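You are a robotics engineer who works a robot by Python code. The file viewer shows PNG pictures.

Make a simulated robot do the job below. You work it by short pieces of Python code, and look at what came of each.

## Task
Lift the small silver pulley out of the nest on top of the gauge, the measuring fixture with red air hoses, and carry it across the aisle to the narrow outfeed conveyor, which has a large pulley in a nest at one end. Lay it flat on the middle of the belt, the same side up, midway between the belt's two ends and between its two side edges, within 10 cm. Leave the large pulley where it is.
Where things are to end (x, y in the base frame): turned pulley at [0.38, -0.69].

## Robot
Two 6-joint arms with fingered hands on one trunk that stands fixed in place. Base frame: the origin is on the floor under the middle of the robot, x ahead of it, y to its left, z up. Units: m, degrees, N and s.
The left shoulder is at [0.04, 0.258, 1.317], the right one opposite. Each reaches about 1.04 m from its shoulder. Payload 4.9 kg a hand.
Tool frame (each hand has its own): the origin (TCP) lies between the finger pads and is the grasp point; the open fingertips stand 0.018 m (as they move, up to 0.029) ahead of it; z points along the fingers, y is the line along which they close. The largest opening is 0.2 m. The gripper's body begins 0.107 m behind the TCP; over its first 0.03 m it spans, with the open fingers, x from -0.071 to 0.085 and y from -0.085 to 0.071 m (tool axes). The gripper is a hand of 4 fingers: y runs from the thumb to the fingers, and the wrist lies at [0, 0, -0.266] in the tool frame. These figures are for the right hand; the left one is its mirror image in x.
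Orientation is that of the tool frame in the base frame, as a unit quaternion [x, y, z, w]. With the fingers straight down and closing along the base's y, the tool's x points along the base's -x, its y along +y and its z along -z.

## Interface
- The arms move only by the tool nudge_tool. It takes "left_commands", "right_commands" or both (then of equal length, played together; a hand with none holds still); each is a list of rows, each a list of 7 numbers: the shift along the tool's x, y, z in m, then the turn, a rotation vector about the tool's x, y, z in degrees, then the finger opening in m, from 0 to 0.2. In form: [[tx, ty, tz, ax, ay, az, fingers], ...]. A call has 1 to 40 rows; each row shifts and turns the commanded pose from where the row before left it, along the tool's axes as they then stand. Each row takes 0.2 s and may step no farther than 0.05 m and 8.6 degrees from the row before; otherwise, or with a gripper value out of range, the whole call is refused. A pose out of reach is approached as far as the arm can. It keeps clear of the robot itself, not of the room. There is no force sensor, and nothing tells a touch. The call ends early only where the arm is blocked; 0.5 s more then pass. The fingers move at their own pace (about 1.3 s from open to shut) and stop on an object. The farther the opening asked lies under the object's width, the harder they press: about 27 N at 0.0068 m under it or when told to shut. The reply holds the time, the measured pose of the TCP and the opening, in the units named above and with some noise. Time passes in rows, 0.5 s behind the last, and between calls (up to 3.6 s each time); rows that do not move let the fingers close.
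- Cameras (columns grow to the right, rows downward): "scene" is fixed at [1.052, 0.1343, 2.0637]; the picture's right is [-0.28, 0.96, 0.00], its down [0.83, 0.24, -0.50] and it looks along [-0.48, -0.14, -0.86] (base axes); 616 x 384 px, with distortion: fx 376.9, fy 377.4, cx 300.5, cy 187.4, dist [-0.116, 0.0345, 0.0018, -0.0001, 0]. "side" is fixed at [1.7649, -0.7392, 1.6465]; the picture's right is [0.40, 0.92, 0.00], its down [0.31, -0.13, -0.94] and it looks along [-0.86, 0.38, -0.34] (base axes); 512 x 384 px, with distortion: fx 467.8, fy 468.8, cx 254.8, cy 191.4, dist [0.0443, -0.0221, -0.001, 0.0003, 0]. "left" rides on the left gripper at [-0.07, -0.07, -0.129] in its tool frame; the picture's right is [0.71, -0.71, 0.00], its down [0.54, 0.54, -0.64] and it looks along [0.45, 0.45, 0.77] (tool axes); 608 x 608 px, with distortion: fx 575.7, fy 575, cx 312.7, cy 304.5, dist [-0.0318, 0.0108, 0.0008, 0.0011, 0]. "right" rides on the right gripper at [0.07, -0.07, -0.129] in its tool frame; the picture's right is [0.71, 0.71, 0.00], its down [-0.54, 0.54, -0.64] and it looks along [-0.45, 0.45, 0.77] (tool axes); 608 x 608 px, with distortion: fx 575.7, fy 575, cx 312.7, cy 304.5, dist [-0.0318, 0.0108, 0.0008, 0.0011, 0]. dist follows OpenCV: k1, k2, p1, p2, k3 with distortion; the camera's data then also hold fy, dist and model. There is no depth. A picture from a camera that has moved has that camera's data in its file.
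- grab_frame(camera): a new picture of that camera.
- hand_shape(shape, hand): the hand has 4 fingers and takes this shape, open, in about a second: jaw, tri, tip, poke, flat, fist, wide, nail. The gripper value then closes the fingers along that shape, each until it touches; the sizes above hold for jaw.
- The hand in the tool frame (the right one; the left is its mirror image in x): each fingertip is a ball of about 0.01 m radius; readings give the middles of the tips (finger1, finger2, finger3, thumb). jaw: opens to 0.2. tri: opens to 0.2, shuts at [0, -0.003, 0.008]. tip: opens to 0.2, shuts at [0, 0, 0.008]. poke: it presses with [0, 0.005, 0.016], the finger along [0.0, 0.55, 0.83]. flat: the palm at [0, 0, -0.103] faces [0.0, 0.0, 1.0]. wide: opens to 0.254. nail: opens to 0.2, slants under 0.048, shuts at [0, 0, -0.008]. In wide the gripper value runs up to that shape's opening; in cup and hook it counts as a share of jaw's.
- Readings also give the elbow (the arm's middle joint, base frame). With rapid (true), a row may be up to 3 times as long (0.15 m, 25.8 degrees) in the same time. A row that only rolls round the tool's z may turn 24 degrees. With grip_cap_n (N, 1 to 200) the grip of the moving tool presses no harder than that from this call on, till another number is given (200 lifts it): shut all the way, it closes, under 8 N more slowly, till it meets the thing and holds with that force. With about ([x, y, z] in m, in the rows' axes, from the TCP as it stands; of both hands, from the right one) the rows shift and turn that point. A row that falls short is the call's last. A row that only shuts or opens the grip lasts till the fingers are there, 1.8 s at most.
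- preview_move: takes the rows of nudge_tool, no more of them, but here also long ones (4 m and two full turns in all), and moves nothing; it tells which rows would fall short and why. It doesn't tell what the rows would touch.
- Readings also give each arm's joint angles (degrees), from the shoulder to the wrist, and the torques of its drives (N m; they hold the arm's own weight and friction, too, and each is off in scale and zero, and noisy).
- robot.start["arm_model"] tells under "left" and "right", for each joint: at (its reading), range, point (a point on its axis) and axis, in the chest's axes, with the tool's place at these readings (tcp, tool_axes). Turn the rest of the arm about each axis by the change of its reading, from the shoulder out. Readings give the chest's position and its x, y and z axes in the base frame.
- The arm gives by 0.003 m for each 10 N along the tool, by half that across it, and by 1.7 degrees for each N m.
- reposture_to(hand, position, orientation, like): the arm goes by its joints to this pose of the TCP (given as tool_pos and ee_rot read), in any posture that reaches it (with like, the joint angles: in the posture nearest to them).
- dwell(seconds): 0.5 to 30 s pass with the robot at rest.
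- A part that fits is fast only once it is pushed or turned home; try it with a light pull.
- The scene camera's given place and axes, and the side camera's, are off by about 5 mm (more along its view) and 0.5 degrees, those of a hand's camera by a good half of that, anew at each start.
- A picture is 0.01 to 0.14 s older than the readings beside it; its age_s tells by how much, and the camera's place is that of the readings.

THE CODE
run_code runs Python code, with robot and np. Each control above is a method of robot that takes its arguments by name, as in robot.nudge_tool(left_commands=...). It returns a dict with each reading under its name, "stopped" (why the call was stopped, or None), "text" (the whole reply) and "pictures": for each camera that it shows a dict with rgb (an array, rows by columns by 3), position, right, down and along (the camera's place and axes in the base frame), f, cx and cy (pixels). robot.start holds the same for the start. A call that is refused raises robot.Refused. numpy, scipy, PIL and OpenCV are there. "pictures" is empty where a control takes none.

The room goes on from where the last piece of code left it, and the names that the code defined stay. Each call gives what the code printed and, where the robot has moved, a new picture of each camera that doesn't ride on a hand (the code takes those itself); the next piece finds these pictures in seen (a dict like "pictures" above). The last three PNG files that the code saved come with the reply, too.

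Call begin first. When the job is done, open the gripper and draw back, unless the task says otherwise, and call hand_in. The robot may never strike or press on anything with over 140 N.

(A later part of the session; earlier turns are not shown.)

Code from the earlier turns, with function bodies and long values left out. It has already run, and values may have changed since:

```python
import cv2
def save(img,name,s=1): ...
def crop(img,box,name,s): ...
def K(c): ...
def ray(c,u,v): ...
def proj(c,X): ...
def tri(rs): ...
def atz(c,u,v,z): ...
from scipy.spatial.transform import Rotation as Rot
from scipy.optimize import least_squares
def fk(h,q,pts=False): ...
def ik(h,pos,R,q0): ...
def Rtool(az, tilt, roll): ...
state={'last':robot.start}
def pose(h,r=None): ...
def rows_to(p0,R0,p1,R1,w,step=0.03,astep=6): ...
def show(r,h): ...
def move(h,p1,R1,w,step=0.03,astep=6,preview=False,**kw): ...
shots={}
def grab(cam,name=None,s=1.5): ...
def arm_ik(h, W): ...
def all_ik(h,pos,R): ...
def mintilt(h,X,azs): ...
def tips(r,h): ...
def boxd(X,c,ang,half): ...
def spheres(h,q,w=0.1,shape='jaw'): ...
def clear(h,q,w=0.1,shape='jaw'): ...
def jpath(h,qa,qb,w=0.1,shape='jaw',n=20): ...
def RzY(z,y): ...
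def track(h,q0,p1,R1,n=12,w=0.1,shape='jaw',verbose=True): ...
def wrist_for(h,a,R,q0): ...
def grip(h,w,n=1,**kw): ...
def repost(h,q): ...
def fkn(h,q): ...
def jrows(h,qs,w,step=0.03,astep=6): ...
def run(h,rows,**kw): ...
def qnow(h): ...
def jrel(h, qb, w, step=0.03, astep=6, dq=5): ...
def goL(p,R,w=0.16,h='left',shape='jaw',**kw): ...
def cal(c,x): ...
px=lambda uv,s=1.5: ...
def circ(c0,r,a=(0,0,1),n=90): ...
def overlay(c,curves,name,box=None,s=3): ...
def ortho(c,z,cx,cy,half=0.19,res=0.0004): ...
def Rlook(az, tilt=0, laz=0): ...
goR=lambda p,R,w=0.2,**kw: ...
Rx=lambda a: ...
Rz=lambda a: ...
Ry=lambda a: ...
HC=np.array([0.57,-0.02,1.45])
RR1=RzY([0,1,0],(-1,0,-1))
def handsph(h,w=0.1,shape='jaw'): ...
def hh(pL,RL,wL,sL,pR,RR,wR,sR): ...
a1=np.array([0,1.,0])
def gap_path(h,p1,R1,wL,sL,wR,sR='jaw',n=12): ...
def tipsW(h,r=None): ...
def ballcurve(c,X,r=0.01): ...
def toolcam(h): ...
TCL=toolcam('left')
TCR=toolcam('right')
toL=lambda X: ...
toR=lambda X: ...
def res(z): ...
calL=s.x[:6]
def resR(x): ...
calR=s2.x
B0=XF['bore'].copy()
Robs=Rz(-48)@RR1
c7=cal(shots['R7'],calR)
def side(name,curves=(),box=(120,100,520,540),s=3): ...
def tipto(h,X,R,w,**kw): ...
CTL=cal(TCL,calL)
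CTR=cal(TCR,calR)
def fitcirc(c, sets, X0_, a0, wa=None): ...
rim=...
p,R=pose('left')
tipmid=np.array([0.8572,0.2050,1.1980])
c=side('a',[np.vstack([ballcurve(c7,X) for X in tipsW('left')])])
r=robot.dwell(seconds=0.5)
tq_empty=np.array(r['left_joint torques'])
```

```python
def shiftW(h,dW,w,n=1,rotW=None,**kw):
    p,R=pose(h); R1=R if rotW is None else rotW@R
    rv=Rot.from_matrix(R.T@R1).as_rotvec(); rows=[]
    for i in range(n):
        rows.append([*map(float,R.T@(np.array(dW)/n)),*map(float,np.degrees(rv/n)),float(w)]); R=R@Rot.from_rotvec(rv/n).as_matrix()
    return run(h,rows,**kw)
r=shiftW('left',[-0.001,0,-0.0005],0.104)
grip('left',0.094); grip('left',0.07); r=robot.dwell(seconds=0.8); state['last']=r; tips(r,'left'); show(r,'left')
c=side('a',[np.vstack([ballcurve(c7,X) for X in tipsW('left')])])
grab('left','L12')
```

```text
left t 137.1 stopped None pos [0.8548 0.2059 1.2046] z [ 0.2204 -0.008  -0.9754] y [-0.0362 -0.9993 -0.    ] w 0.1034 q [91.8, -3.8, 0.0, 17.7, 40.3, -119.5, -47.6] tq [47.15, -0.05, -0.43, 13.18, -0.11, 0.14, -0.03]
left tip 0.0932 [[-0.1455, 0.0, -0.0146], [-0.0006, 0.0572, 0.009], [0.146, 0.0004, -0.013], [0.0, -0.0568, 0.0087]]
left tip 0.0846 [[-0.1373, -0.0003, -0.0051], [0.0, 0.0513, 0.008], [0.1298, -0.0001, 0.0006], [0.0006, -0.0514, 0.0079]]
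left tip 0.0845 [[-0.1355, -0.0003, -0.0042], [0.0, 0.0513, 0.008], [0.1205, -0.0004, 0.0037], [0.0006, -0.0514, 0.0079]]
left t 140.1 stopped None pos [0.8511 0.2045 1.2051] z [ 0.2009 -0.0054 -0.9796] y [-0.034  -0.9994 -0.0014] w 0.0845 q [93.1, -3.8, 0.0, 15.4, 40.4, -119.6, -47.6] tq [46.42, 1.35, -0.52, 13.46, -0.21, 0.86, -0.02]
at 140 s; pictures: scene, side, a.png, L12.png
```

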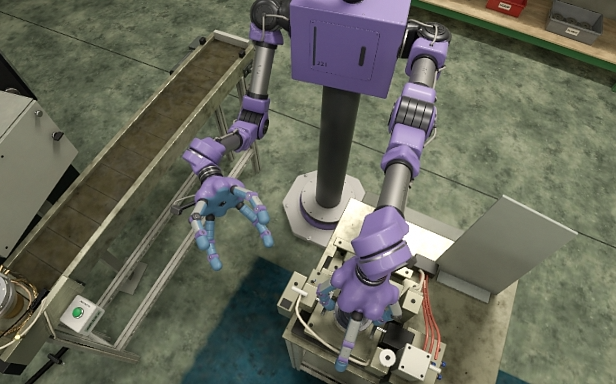

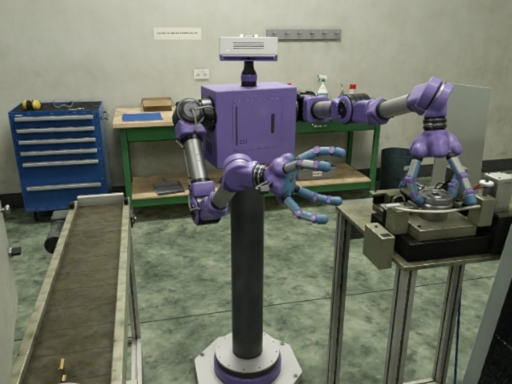

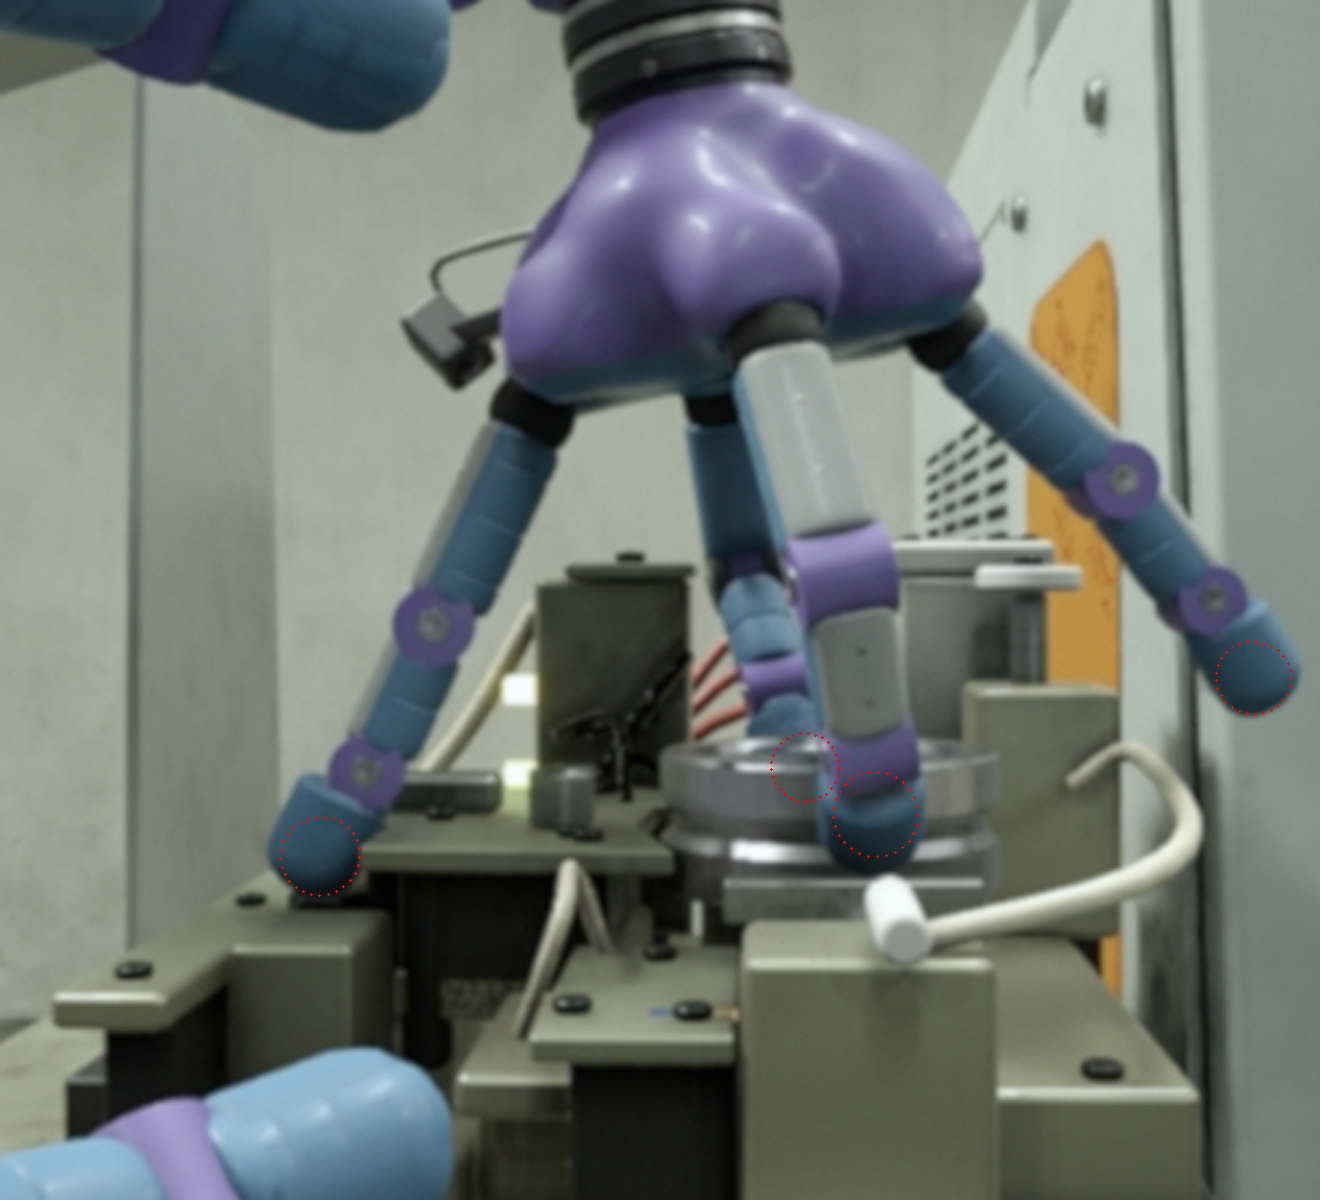

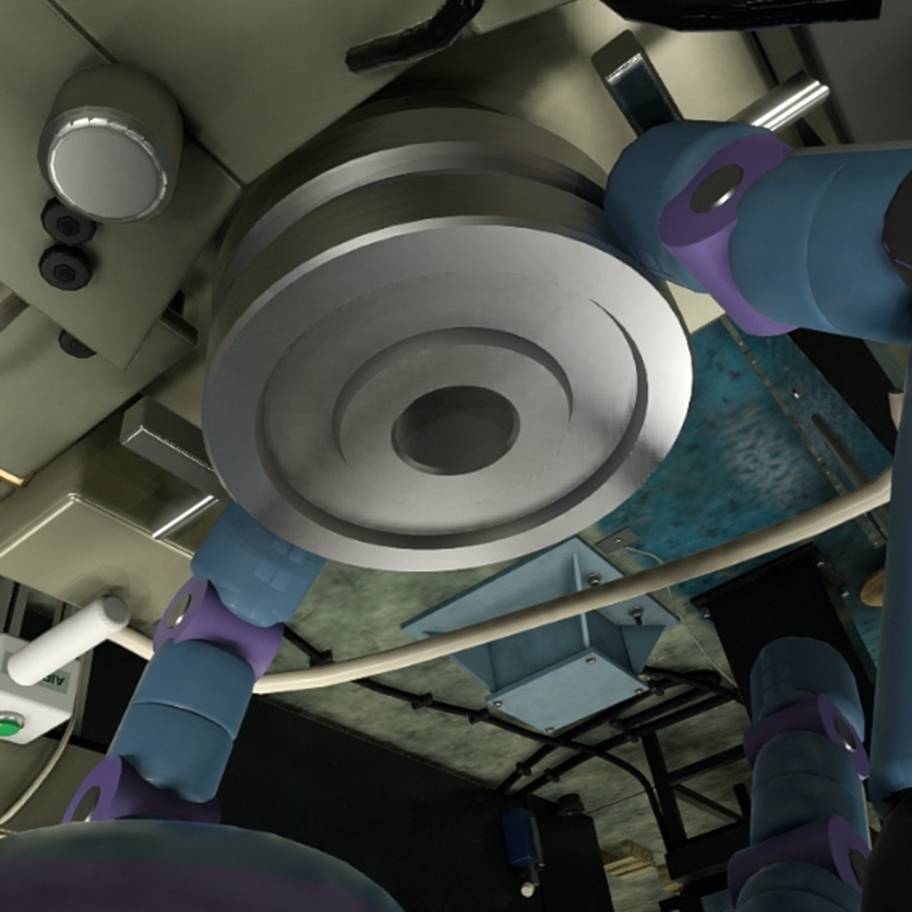

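```python
for i in range(2):
    r=robot.dwell(seconds=0.5); state['last']=r; tips(r,'left'); show(r,'left')
print(r['text'])
```

```text
left tip 0.0845 [[-0.1355, -0.0003, -0.0042], [0.0, 0.0513, 0.008], [0.116, -0.0002, 0.006], [0.0006, -0.0514, 0.0079]]
left t 140.6 stopped None pos [0.8511 0.2045 1.2051] z [ 0.2009 -0.0054 -0.9796] y [-0.034  -0.9994 -0.0014] w 0.0845 q [93.1, -3.8, 0.0, 15.4, 40.4, -119.6, -47.6] tq [45.82, 0.99, -0.18, 13.71, -0.31, 0.88, -0.03]
left tip 0.0845 [[-0.1355, -0.0003, -0.0042], [0.0, 0.0513, 0.008], [0.1153, -0.0002, 0.0058], [0.0006, -0.0514, 0.0079]]
left t 141.1 stopped None pos [0.8512 0.2045 1.2051] z [ 0.2009 -0.0054 -0.9796] y [-0.034  -0.9994 -0.0014] w 0.0845 q [93.1, -3.8, 0.0, 15.4, 40.4, -119.6, -47.6] tq [45.27, 0.76, -0.06, 14.04, -0.27, 0.82, -0.02]
time_s: 141.1
left_tool_pos: [0.8512, 0.2045, 1.2051]
left_ee_rot: [0.995, -0.017, 0.101, 0.001]
left_width: 0.0845
left_shape: tip
left_fingertips: [[-0.1355, -0.0003, -0.0042], [0.0, 0.0513, 0.008], [0.1153, -0.0002, 0.0058], [0.0006, -0.0514, 0.0079]]
left_joint angles: [93.1, -3.8, 0.0, 15.4, 40.4, -119.6, -47.6]
left_joint torques: [45.27, 0.76, -0.06, 14.04, -0.27, 0.82, -0.02]
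left_elbow: [0.4094, 0.2345, 1.3705]
right_tool_pos: [0.7802, -0.0915, 1.2527]
right_ee_rot: [-0.485, 0.515, -0.018, 0.707]
right_width: 0.1678
right_shape: jaw
right_fingertips: [[0.0937, -0.0002, 0.0091], [0.0001, 0.094, 0.0082], [-0.0942, 0.0004, 0.0082], [0.0003, -0.0962, 0.0074]]
right_joint angles: [31.3, 1.9, 0.0, 99.8, 73.2, -65.3, -154.2]
right_joint torques: [25.21, 0.05, 1.16, 14.6, 0.5, 1.31, 0.03]
right_elbow: [0.2598, -0.2711, 1.0162]
chest position: [-0.0006, 0.0004, 1.3164]
chest axes: [[1.0, 0.0, 0.0001], [0.0, 1.0, 0.0], [-0.0001, 0.0, 1.0]]
at 141 s; pictures: scene, side
```

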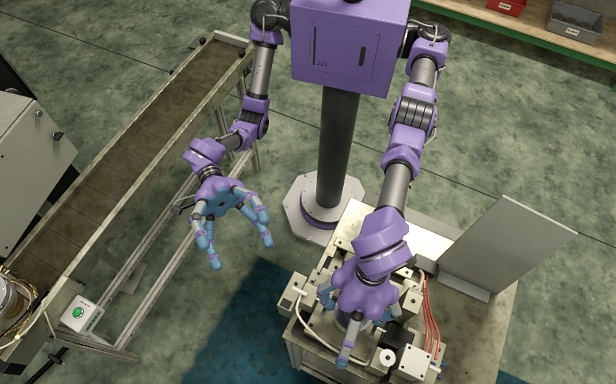

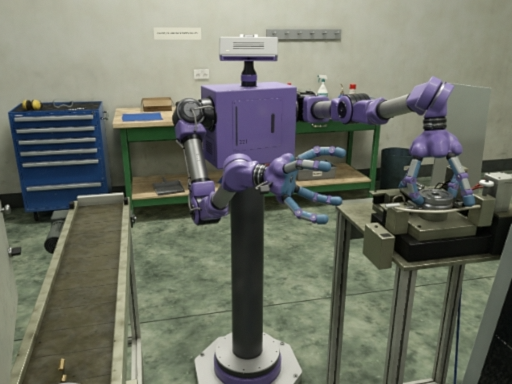

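```python
r=shiftW('left',[0.0,0,0.04],0.07,n=10,rotW=Ry(-3.5)); tips(r,'left')
c=side('a',[np.vstack([ballcurve(c7,X) for X in tipsW('left')])])
grab('left','L13')
```

```text
left t 143.5 stopped None pos [0.8536 0.205  1.2443] z [ 0.285  -0.0094 -0.9585] y [-0.0382 -0.9993 -0.0015] w 0.0845 q [88.4, -4.0, 0.0, 30.1, 44.8, -127.6, -43.0] tq [52.05, 0.56, -0.4, 14.92, -0.3, 0.64, -0.11]
left tip 0.0845 [[-0.1289, 0.0004, -0.0003], [-0.0011, 0.052, 0.0082], [0.1153, -0.0002, 0.0058], [0.0006, -0.0514, 0.0079]]
at 143 s; pictures: scene, side, a.png, L13.png
```

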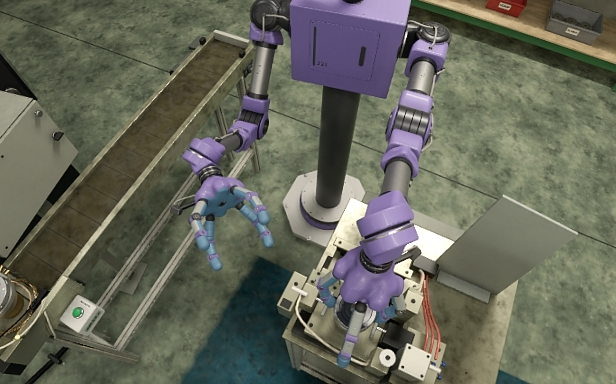

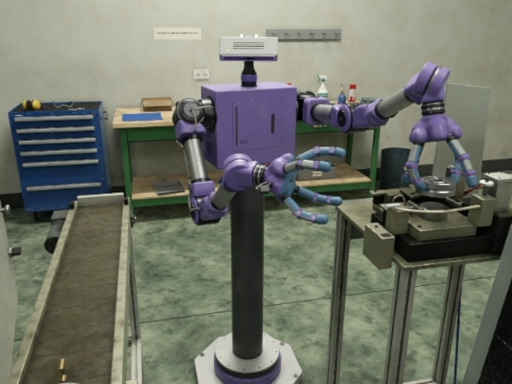

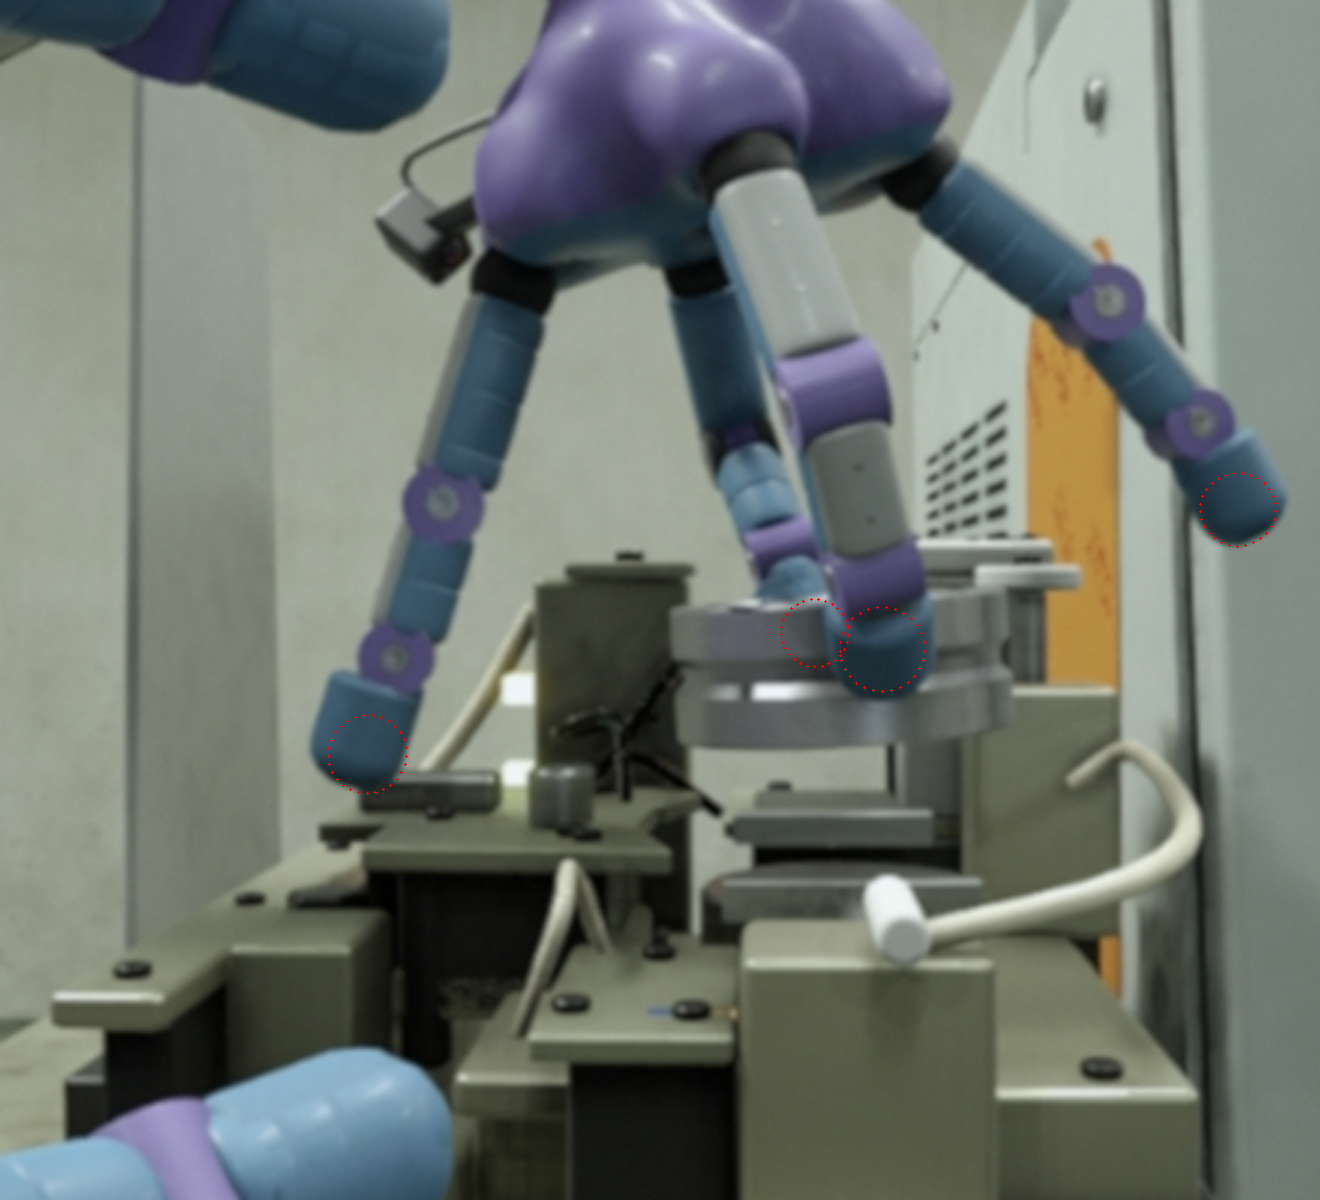

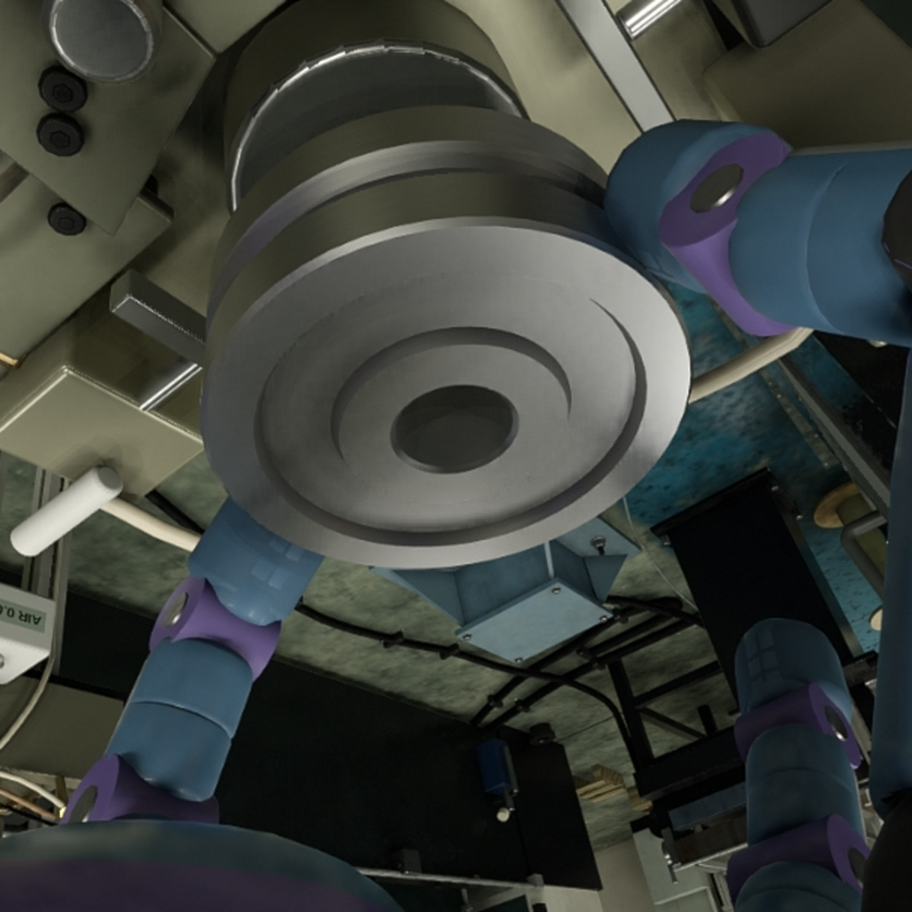

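```python
r=shiftW('left',[0.0,0,0.085],0.07,n=10,rotW=Ry(-9)); tips(r,'left')
r=goR([0.74,-0.16,1.34],Robs,0.13)
r=goR(HC-[0,0.17,0],RR1,0.125)
tips(state['last'],'left')
grab('left','L14')
def flow(a,b,box):
    x0,y0,x1,y1=box
    A=cv2.Sobel(cv2.cvtColor(a['rgb'],cv2.COLOR_RGB2GRAY).astype(np.float32),-1,0,1)[y0:y1,x0:x1];B=cv2.Sobel(cv2.cvtColor(b['rgb'],cv2.COLOR_RGB2GRAY).astype(np.float32),-1,0,1)[y0:y1,x0:x1]
    return cv2.phaseCorrelate(A,B)
print(flow(shots['L13'],shots['L14'],(200,200,420,340)))
```

```text
left t 146.0 stopped None pos [0.8547 0.2048 1.3308] z [ 0.4253 -0.0102 -0.905 ] y [-0.0375 -0.9993 -0.0063] w 0.0845 q [89.3, -4.2, 0.0, 39.9, 46.5, -131.2, -40.8] tq [50.1, 0.93, -0.11, 14.38, -0.14, 0.75, -0.09]
left tip 0.0845 [[-0.1289, 0.0004, -0.0003], [-0.0003, 0.0515, 0.0075], [0.1153, -0.0002, 0.0058], [0.0006, -0.0514, 0.0079]]
track end [  36.   16.    0.  107.   82.  -70. -139.] err 0.0000 maxstep 1 {'gauge': 0.07, 'trunk': 0.06, 'col': 0.15}
right t 147.4 stopped None pos [ 0.7415 -0.1607  1.3395] z [ 0.7426  0.6697 -0.0027] y [-0.4779  0.5271 -0.7026] w 0.1256 q [35.6, 16.4, 0.0, 107.3, 81.7, -69.9, -139.1] tq [24.03, 4.18, 0.65, 11.7, 0.48, 1.44, -0.05]
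track end [  52.   31.    0.   92.  155. -108. -137.] err 0.0000 maxstep 7 {'conv': 0.15, 'trunk': 0.1}
right t 149.7 stopped None pos [ 0.5673 -0.1871  1.4498] z [ 0.006  1.    -0.004] y [-0.7049  0.0014 -0.7093] w 0.1259 q [51.7, 30.6, 0.0, 93.3, 154.4, -107.3, -136.5] tq [25.35, 5.46, 0.77, 7.94, 0.77, 1.26, 0.01]
left tip 0.0845 [[-0.1289, 0.0004, -0.0003], [-0.0003, 0.0515, 0.0075], [0.1153, -0.0002, 0.0058], [0.0006, -0.0514, 0.0079]]
((1.2626819742375233, 0.7789039915658833), 0.7543923091888428)
at 150 s; pictures: scene, side, L14.png
```

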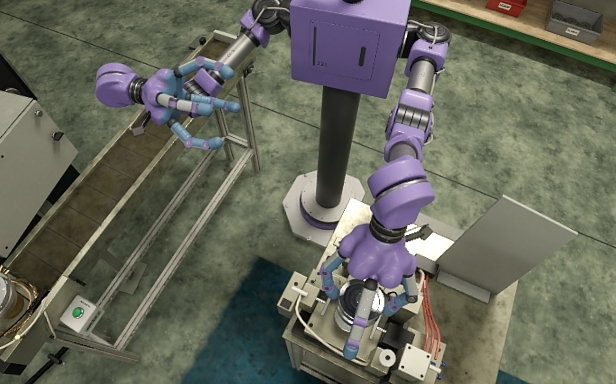

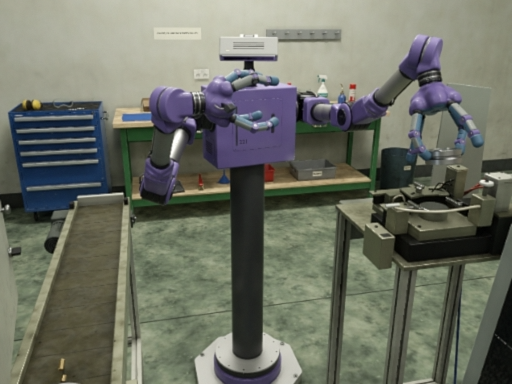

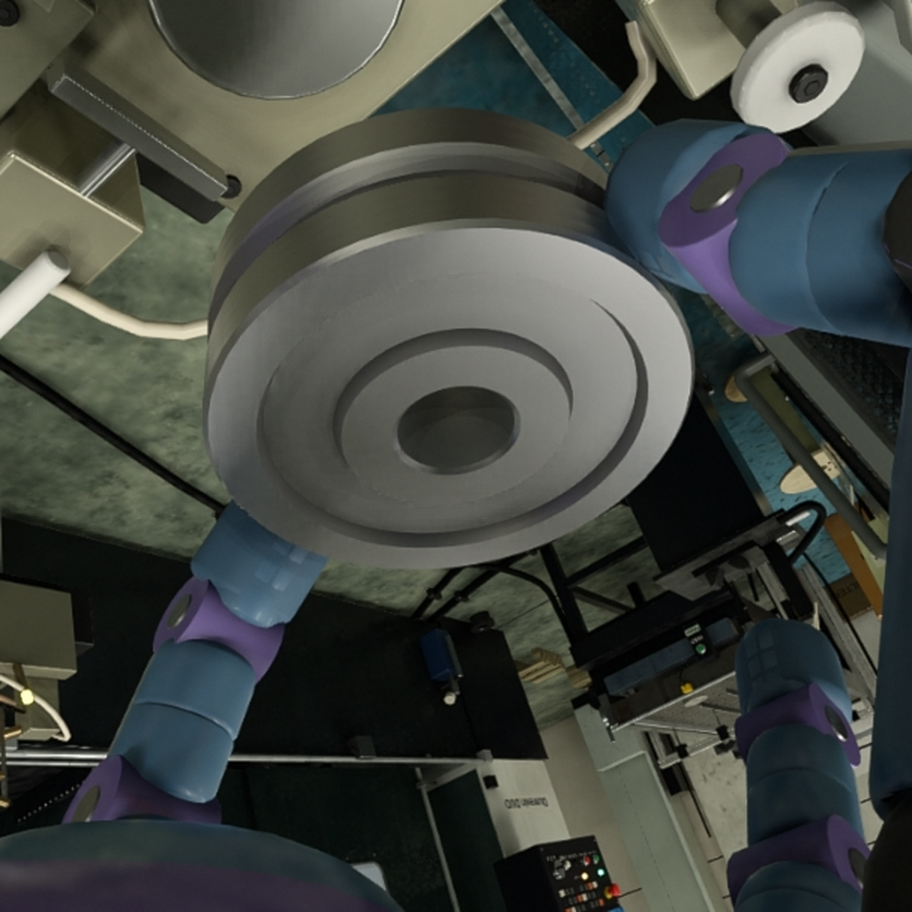

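```python
r=goL([0.80,0.13,1.43],Rx(-30)@Rtool(-2,30,180),0.07,shape='tip',step=0.012,astep=2.5); tips(r,'left')
grab('left','L15'); fl=flow(shots['L14'],shots['L15'],(200,200,420,340)); print(fl)
RL1=Rx(-90)@Rtool(0,12,180)
pL1=HC+0.011*a1-0.008*RL1[:,2]
if abs(r['left_width']-0.0845)<0.003 and np.hypot(*fl[0])<10:
    assert gap_path('left',pL1,RL1,0.085,'tip',0.125)>0.03
    r=goL(pL1,RL1,0.07,shape='tip',step=0.012,astep=2.5); tips(r,'left')
    grab('left','L16'); print(flow(shots['L14'],shots['L16'],(200,200,420,340))); grab('right','R8')
```

```text
track end [  85.   -1.    0.   60.   82. -140.  -11.] err 0.0000 maxstep 4 {'panel': 0.11, 'gauge': 0.07, 'posts': 0.06, 'trunk': 0.05, 'head': 0.14, 'cab2': 0.07}
left t 152.6 stopped None pos [0.8005 0.1292 1.4298] z [ 0.5023 -0.4441 -0.742 ] y [-0.0358 -0.868   0.4952] w 0.0845 q [85.1, -1.0, 0.0, 60.5, 81.4, -140.1, -11.2] tq [47.08, -0.52, -0.06, 11.57, 0.98, 1.98, -0.1]
left tip 0.0845 [[-0.1289, 0.0004, -0.0003], [-0.0003, 0.0515, 0.0075], [0.1153, -0.0002, 0.0058], [0.0006, -0.0514, 0.0079]]
((0.7964655120748176, -1.016319299903941), 0.6832431425871672)
hand gap 0.155
track end [  48.    0.    0.  111.  111. -103.   12.] err 0.0000 maxstep 8 {'panel': 0.07, 'table': 0.08, 'gauge': 0.15, 'trunk': 0.05, 'cab2': 0.14}
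left t 158.0 stopped None pos [ 0.5668 -0.0011  1.4511] z [ 0.2082 -0.9781  0.0003] y [-0.0028 -0.0003  1.    ] w 0.0845 q [47.8, 0.0, 0.0, 111.1, 111.2, -103.5, 11.7] tq [35.83, -1.54, -0.1, 7.12, 1.63, 3.34, -0.03]
left tip 0.0845 [[-0.1289, 0.0004, -0.0003], [0.0003, 0.0505, 0.0083], [0.1153, -0.0002, 0.0058], [0.0006, -0.0514, 0.0079]]
((0.07832811414954222, -0.5464195979247535), 0.37340813012770663)
at 158 s; pictures: scene, side, L15.png, L16.png, R8.png
```

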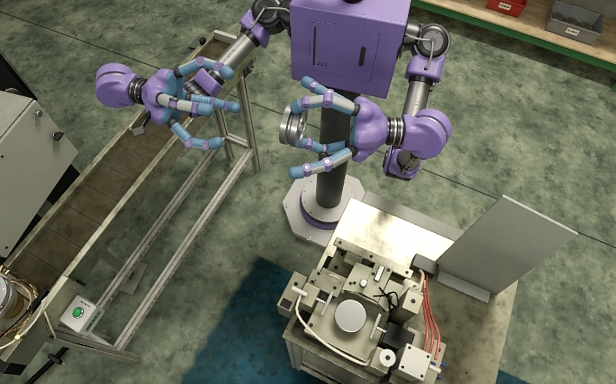

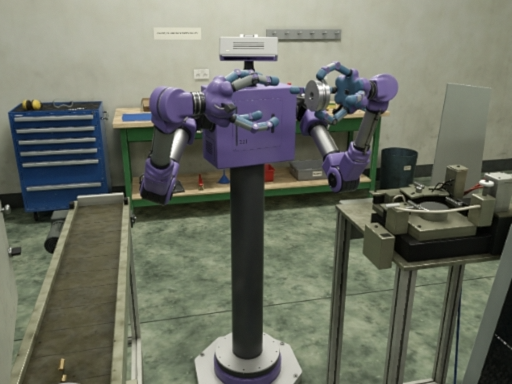

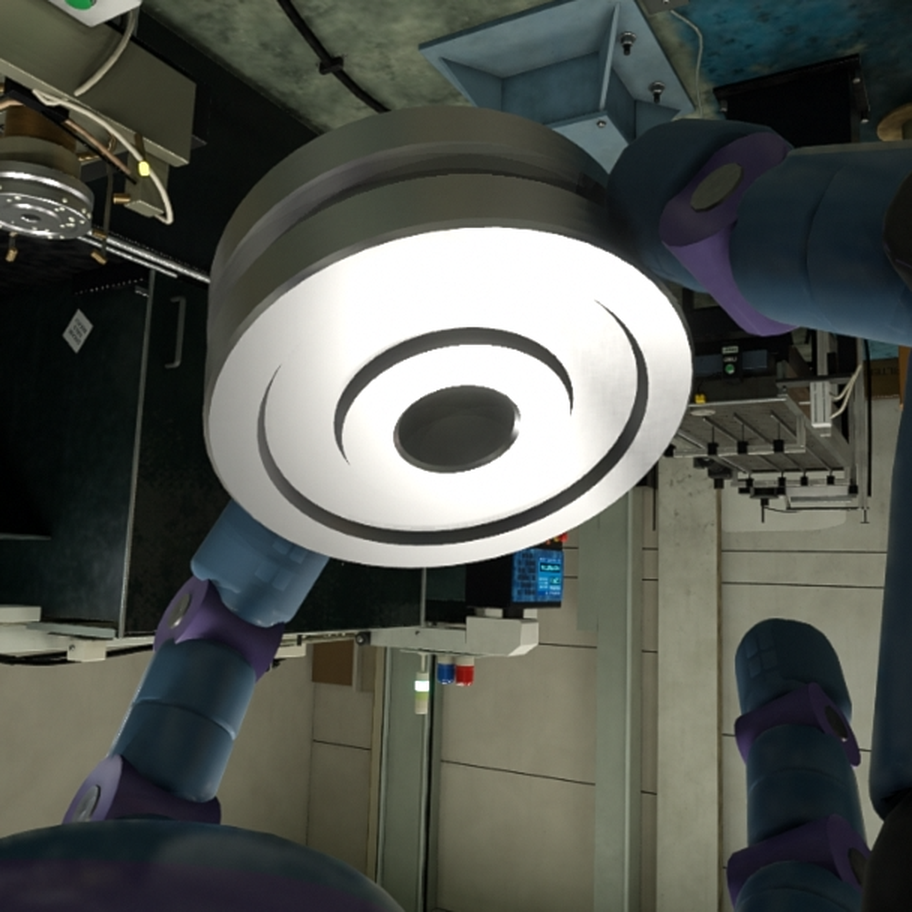

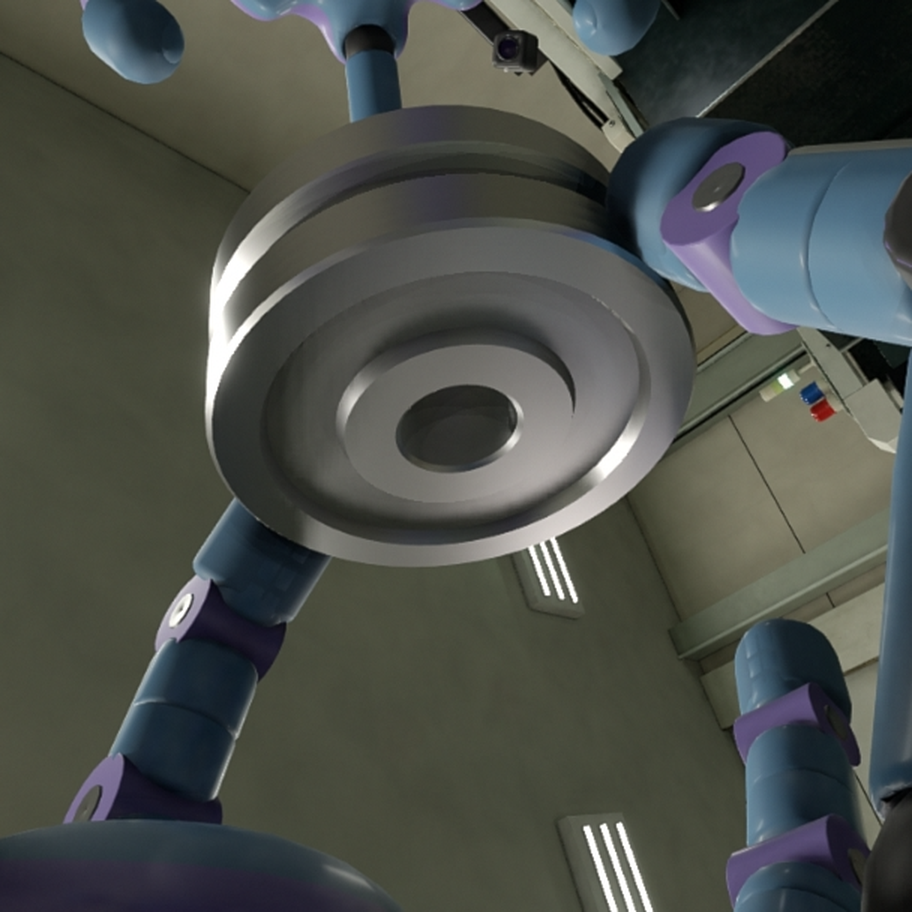

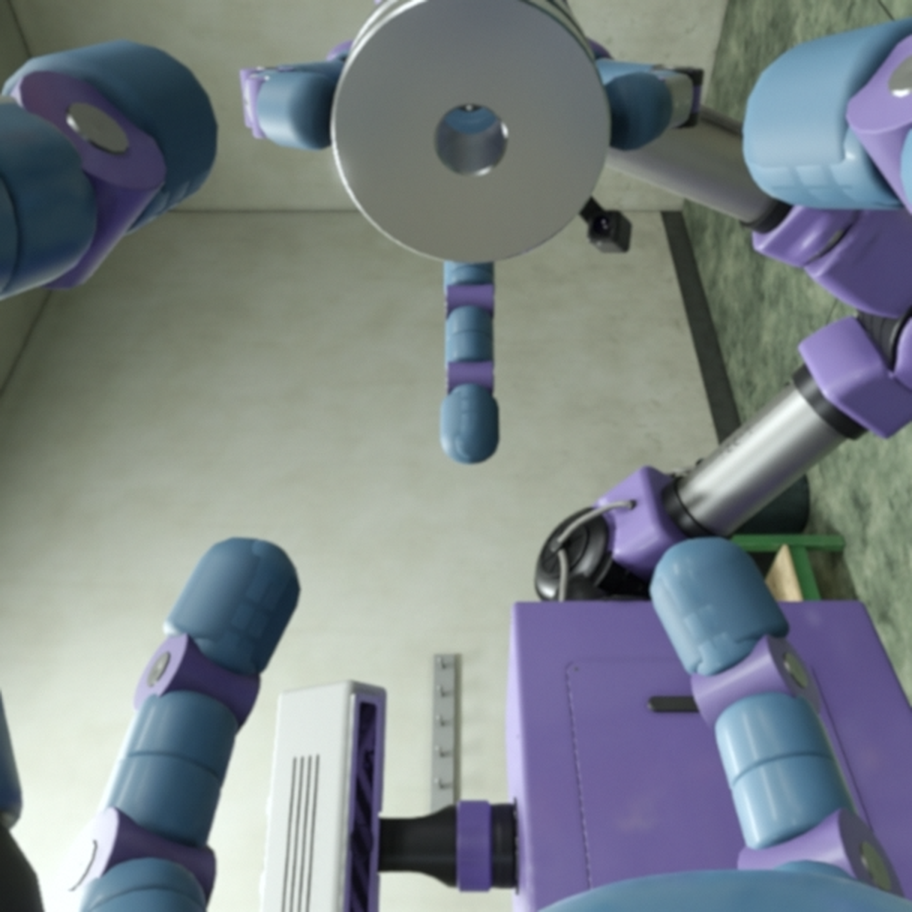

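```python
RAD=0.0445
rim=[px(p) for p in [(206,420),(330,252),(400,228),(490,218),(560,226),(640,268),(685,325),(693,370),(675,440),(620,500),(540,547),(430,566),(330,556),(260,520),(220,475)]]
p,R=pose('left')
Xc,a,e=fitcirc(CTL,[(rim,RAD,-0.0005)],(HC+0.018*a1-p)@R,R.T@a1,wa=3); print(Xc,a,e)
aW=R@a; PC=R@Xc+p-0.018*aW; print('centre',PC,'axis',aW)
def pul(Xtop,a): return [circ(Xtop,RAD,a),circ(Xtop-0.036*a,RAD,a),np.vstack([circ(Xtop,0.011,a,40),circ(Xtop-0.036*a,0.011,a,40)])]
def tc(h,img):
    c=dict(CTL if h=='left' else CTR); c['rgb']=img['rgb']; return c
overlay(tc('left',shots['L16']),pul(Xc,a),'a.png',(100,40,500,420),3)
RR1b=RzY(aW,RR1[:,1])
r=goR(PC-0.058*aW,RR1b,0.125,step=0.015)
grab('right','R9'); p,R=pose('right')
overlay(tc('right',shots['R9']),pul((PC+0.018*aW-p)@R,R.T@aW),'R9.png',s=2)
```

```text
[0.0036 0.0023 0.0005] [ 0.2068  0.0017 -0.9784] 0.5660418959785521
centre [ 0.5704 -0.0188  1.4534] axis [-0.0014  1.      0.002 ]
track end [  52.   14.    0.   98.  138. -107. -131.] err 0.0000 maxstep 1 {'trunk': 0.09}
right t 160.1 stopped None pos [ 0.5717 -0.0775  1.4531] z [-0.0002  1.      0.0032] y [-0.7071  0.0021 -0.7071] w 0.1259 q [52.4, 14.2, 0.0, 98.2, 137.8, -106.4, -131.0] tq [26.27, 2.58, 0.8, 8.61, 0.53, 1.48, -0.05]
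at 160 s; pictures: scene, side, a.png, R9.png
```

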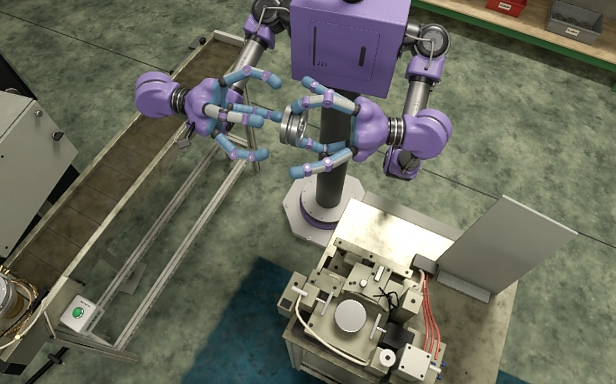

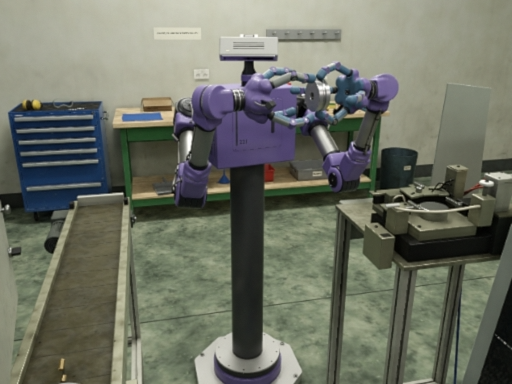

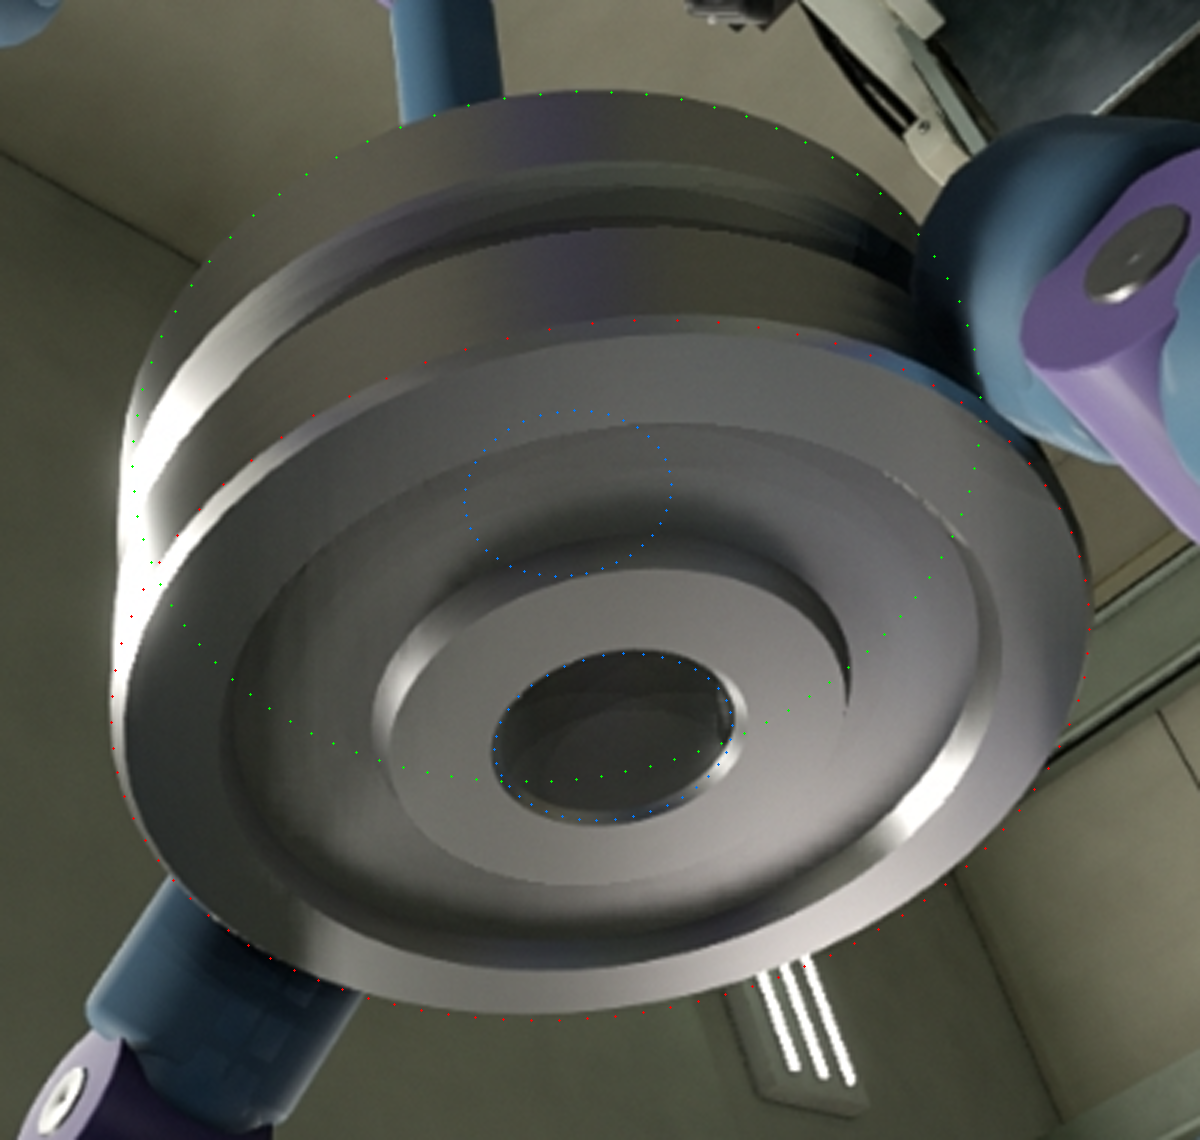

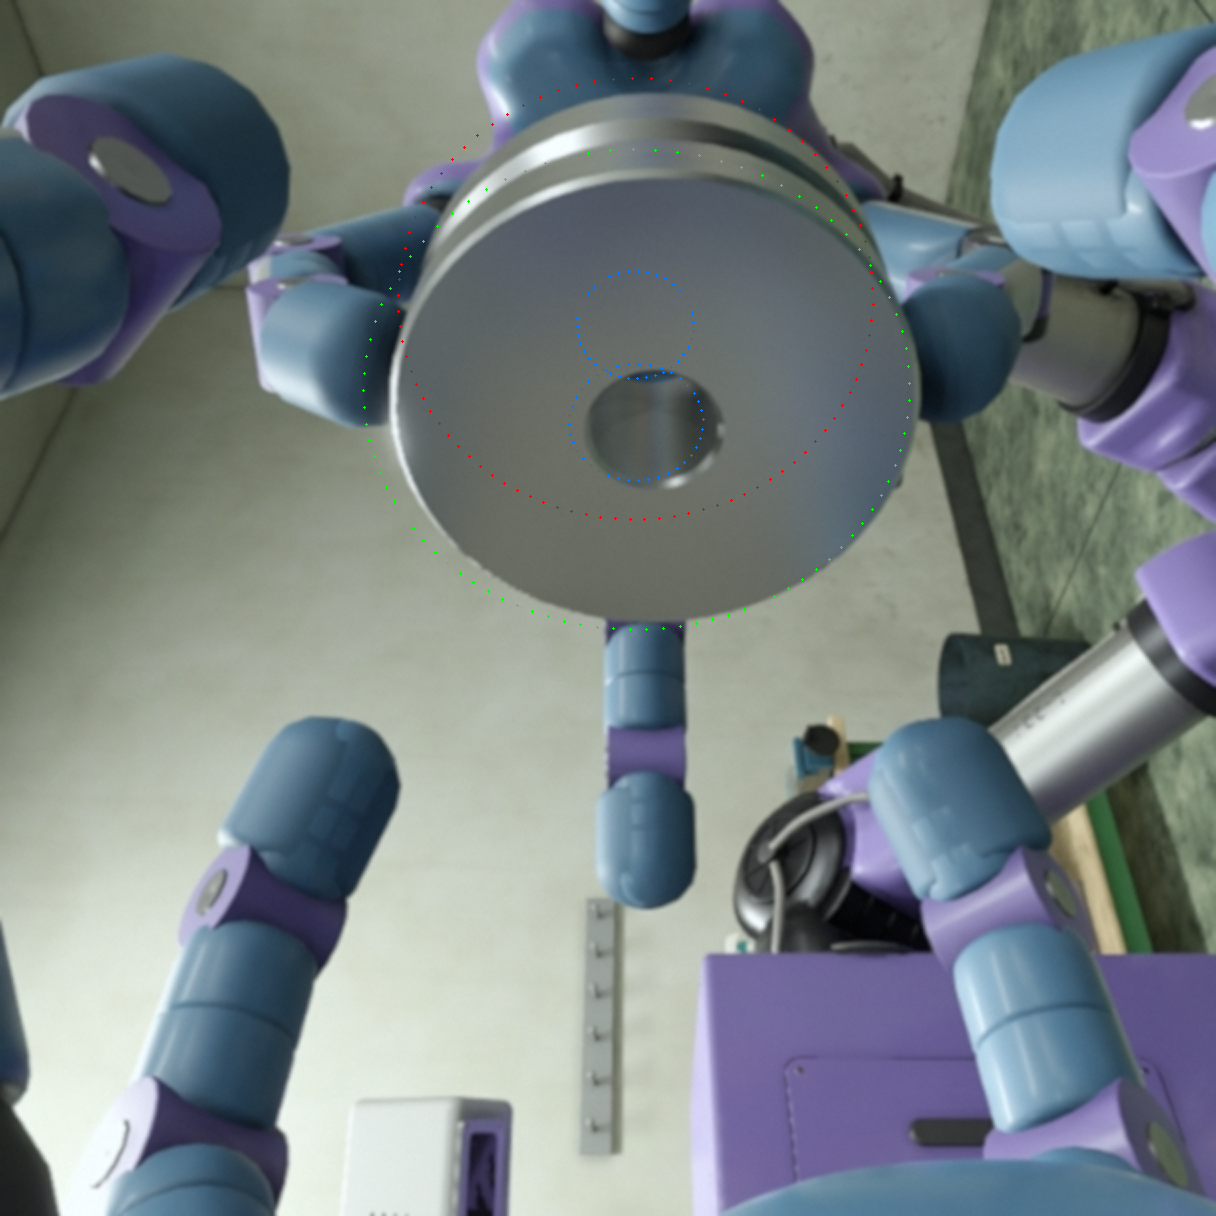

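```python
RAD=0.0433; TH=0.035
def pul(Xtop,a): return [circ(Xtop,RAD,a),circ(Xtop-TH*a,RAD,a),np.vstack([circ(Xtop,0.011,a,40),circ(Xtop-TH*a,0.011,a,40)])]
p,R=pose('left')
Xc,a,e=fitcirc(CTL,[(rim,RAD,-0.0005)],Xc,a,wa=3); aW=R@a; PC=R@Xc+p-TH/2*aW; print('L:',Xc,'centre',PC,'axis',aW)
rimR=[px(p,2) for p in [(390,400),(412,315),(480,222),(560,182),(655,168),(760,187),(850,245),(905,320),(920,400),(897,490),(830,565),(740,610),(560,608),(470,560),(410,480)]]
p,R=pose('right')
Xb,aR,e=fitcirc(CTR,[(rimR,RAD,0.0005)],(PC-TH/2*aW-p)@R,R.T@aW,wa=2); print('R:',Xb,aR,e,'centre',R@(Xb+TH/2*aR)+p,'axis',R@aR)
overlay(tc('right',shots['R9']),pul(Xb+TH*aR,aR),'R9.png',(150,20,500,340),3)
```

```text
L: [ 0.0018  0.0004 -0.0029] centre [ 0.5682 -0.0161  1.4507] axis [0.0001 1.     0.0033]
R: [0.0003 0.0036 0.0405] [ 0.0376 -0.0008  0.9993] 0.758086322201963 centre [ 0.5698 -0.0195  1.4501] axis [ 0.027   0.9994 -0.0229]
at 160 s; pictures: R9.png
```

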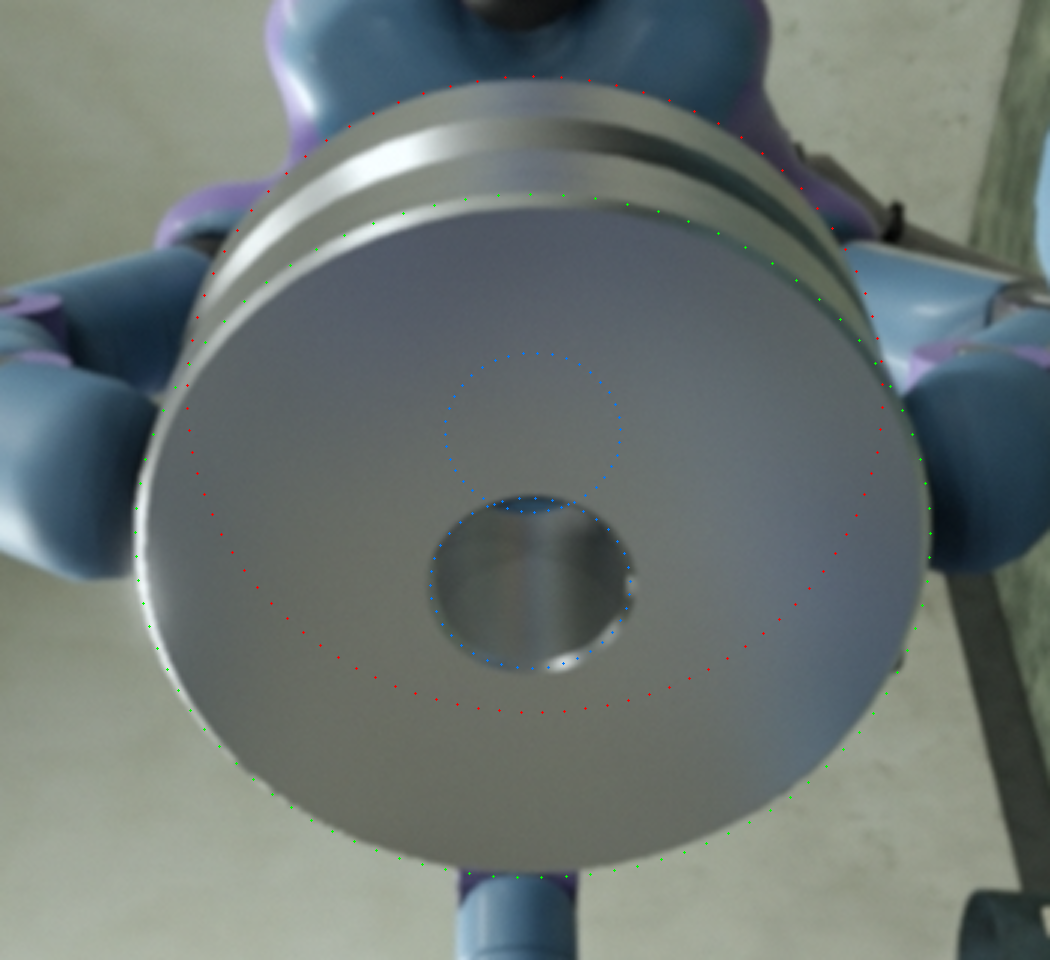

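```python
PC=np.array([0.569,-0.0175,1.4503]); aW=np.array([0.008,1,-0.004]); RR1b=RzY(aW,RR1[:,1])
r=tipto('right',PC,RR1b,0.11,step=0.008)
print(tipsW('right'),tipsW('left'))
grab('right','R10');grab('left','L17')
```

```text
right t 161.9 stopped None pos [ 0.5697 -0.0247  1.4494] z [ 0.0118  0.9999 -0.0048] y [-0.7045  0.0048 -0.7097] w 0.1091 q [51.8, 5.6, 0.0, 100.5, 129.4, -107.9, -128.4] tq [26.06, 0.92, 0.94, 8.51, 0.6, 1.31, 0.11]
[[ 0.6161 -0.0173  1.4039]
 [ 0.5251 -0.0162  1.4037]
 [ 0.524  -0.016   1.4947]
 [ 0.6148 -0.0163  1.4951]] [[ 0.4413 -0.0283  1.4505]
 [ 0.5679 -0.0101  1.5015]
 [ 0.6815  0.0163  1.4503]
 [ 0.5698 -0.0094  1.3989]]
at 162 s; pictures: scene, side, R10.png, L17.png
```

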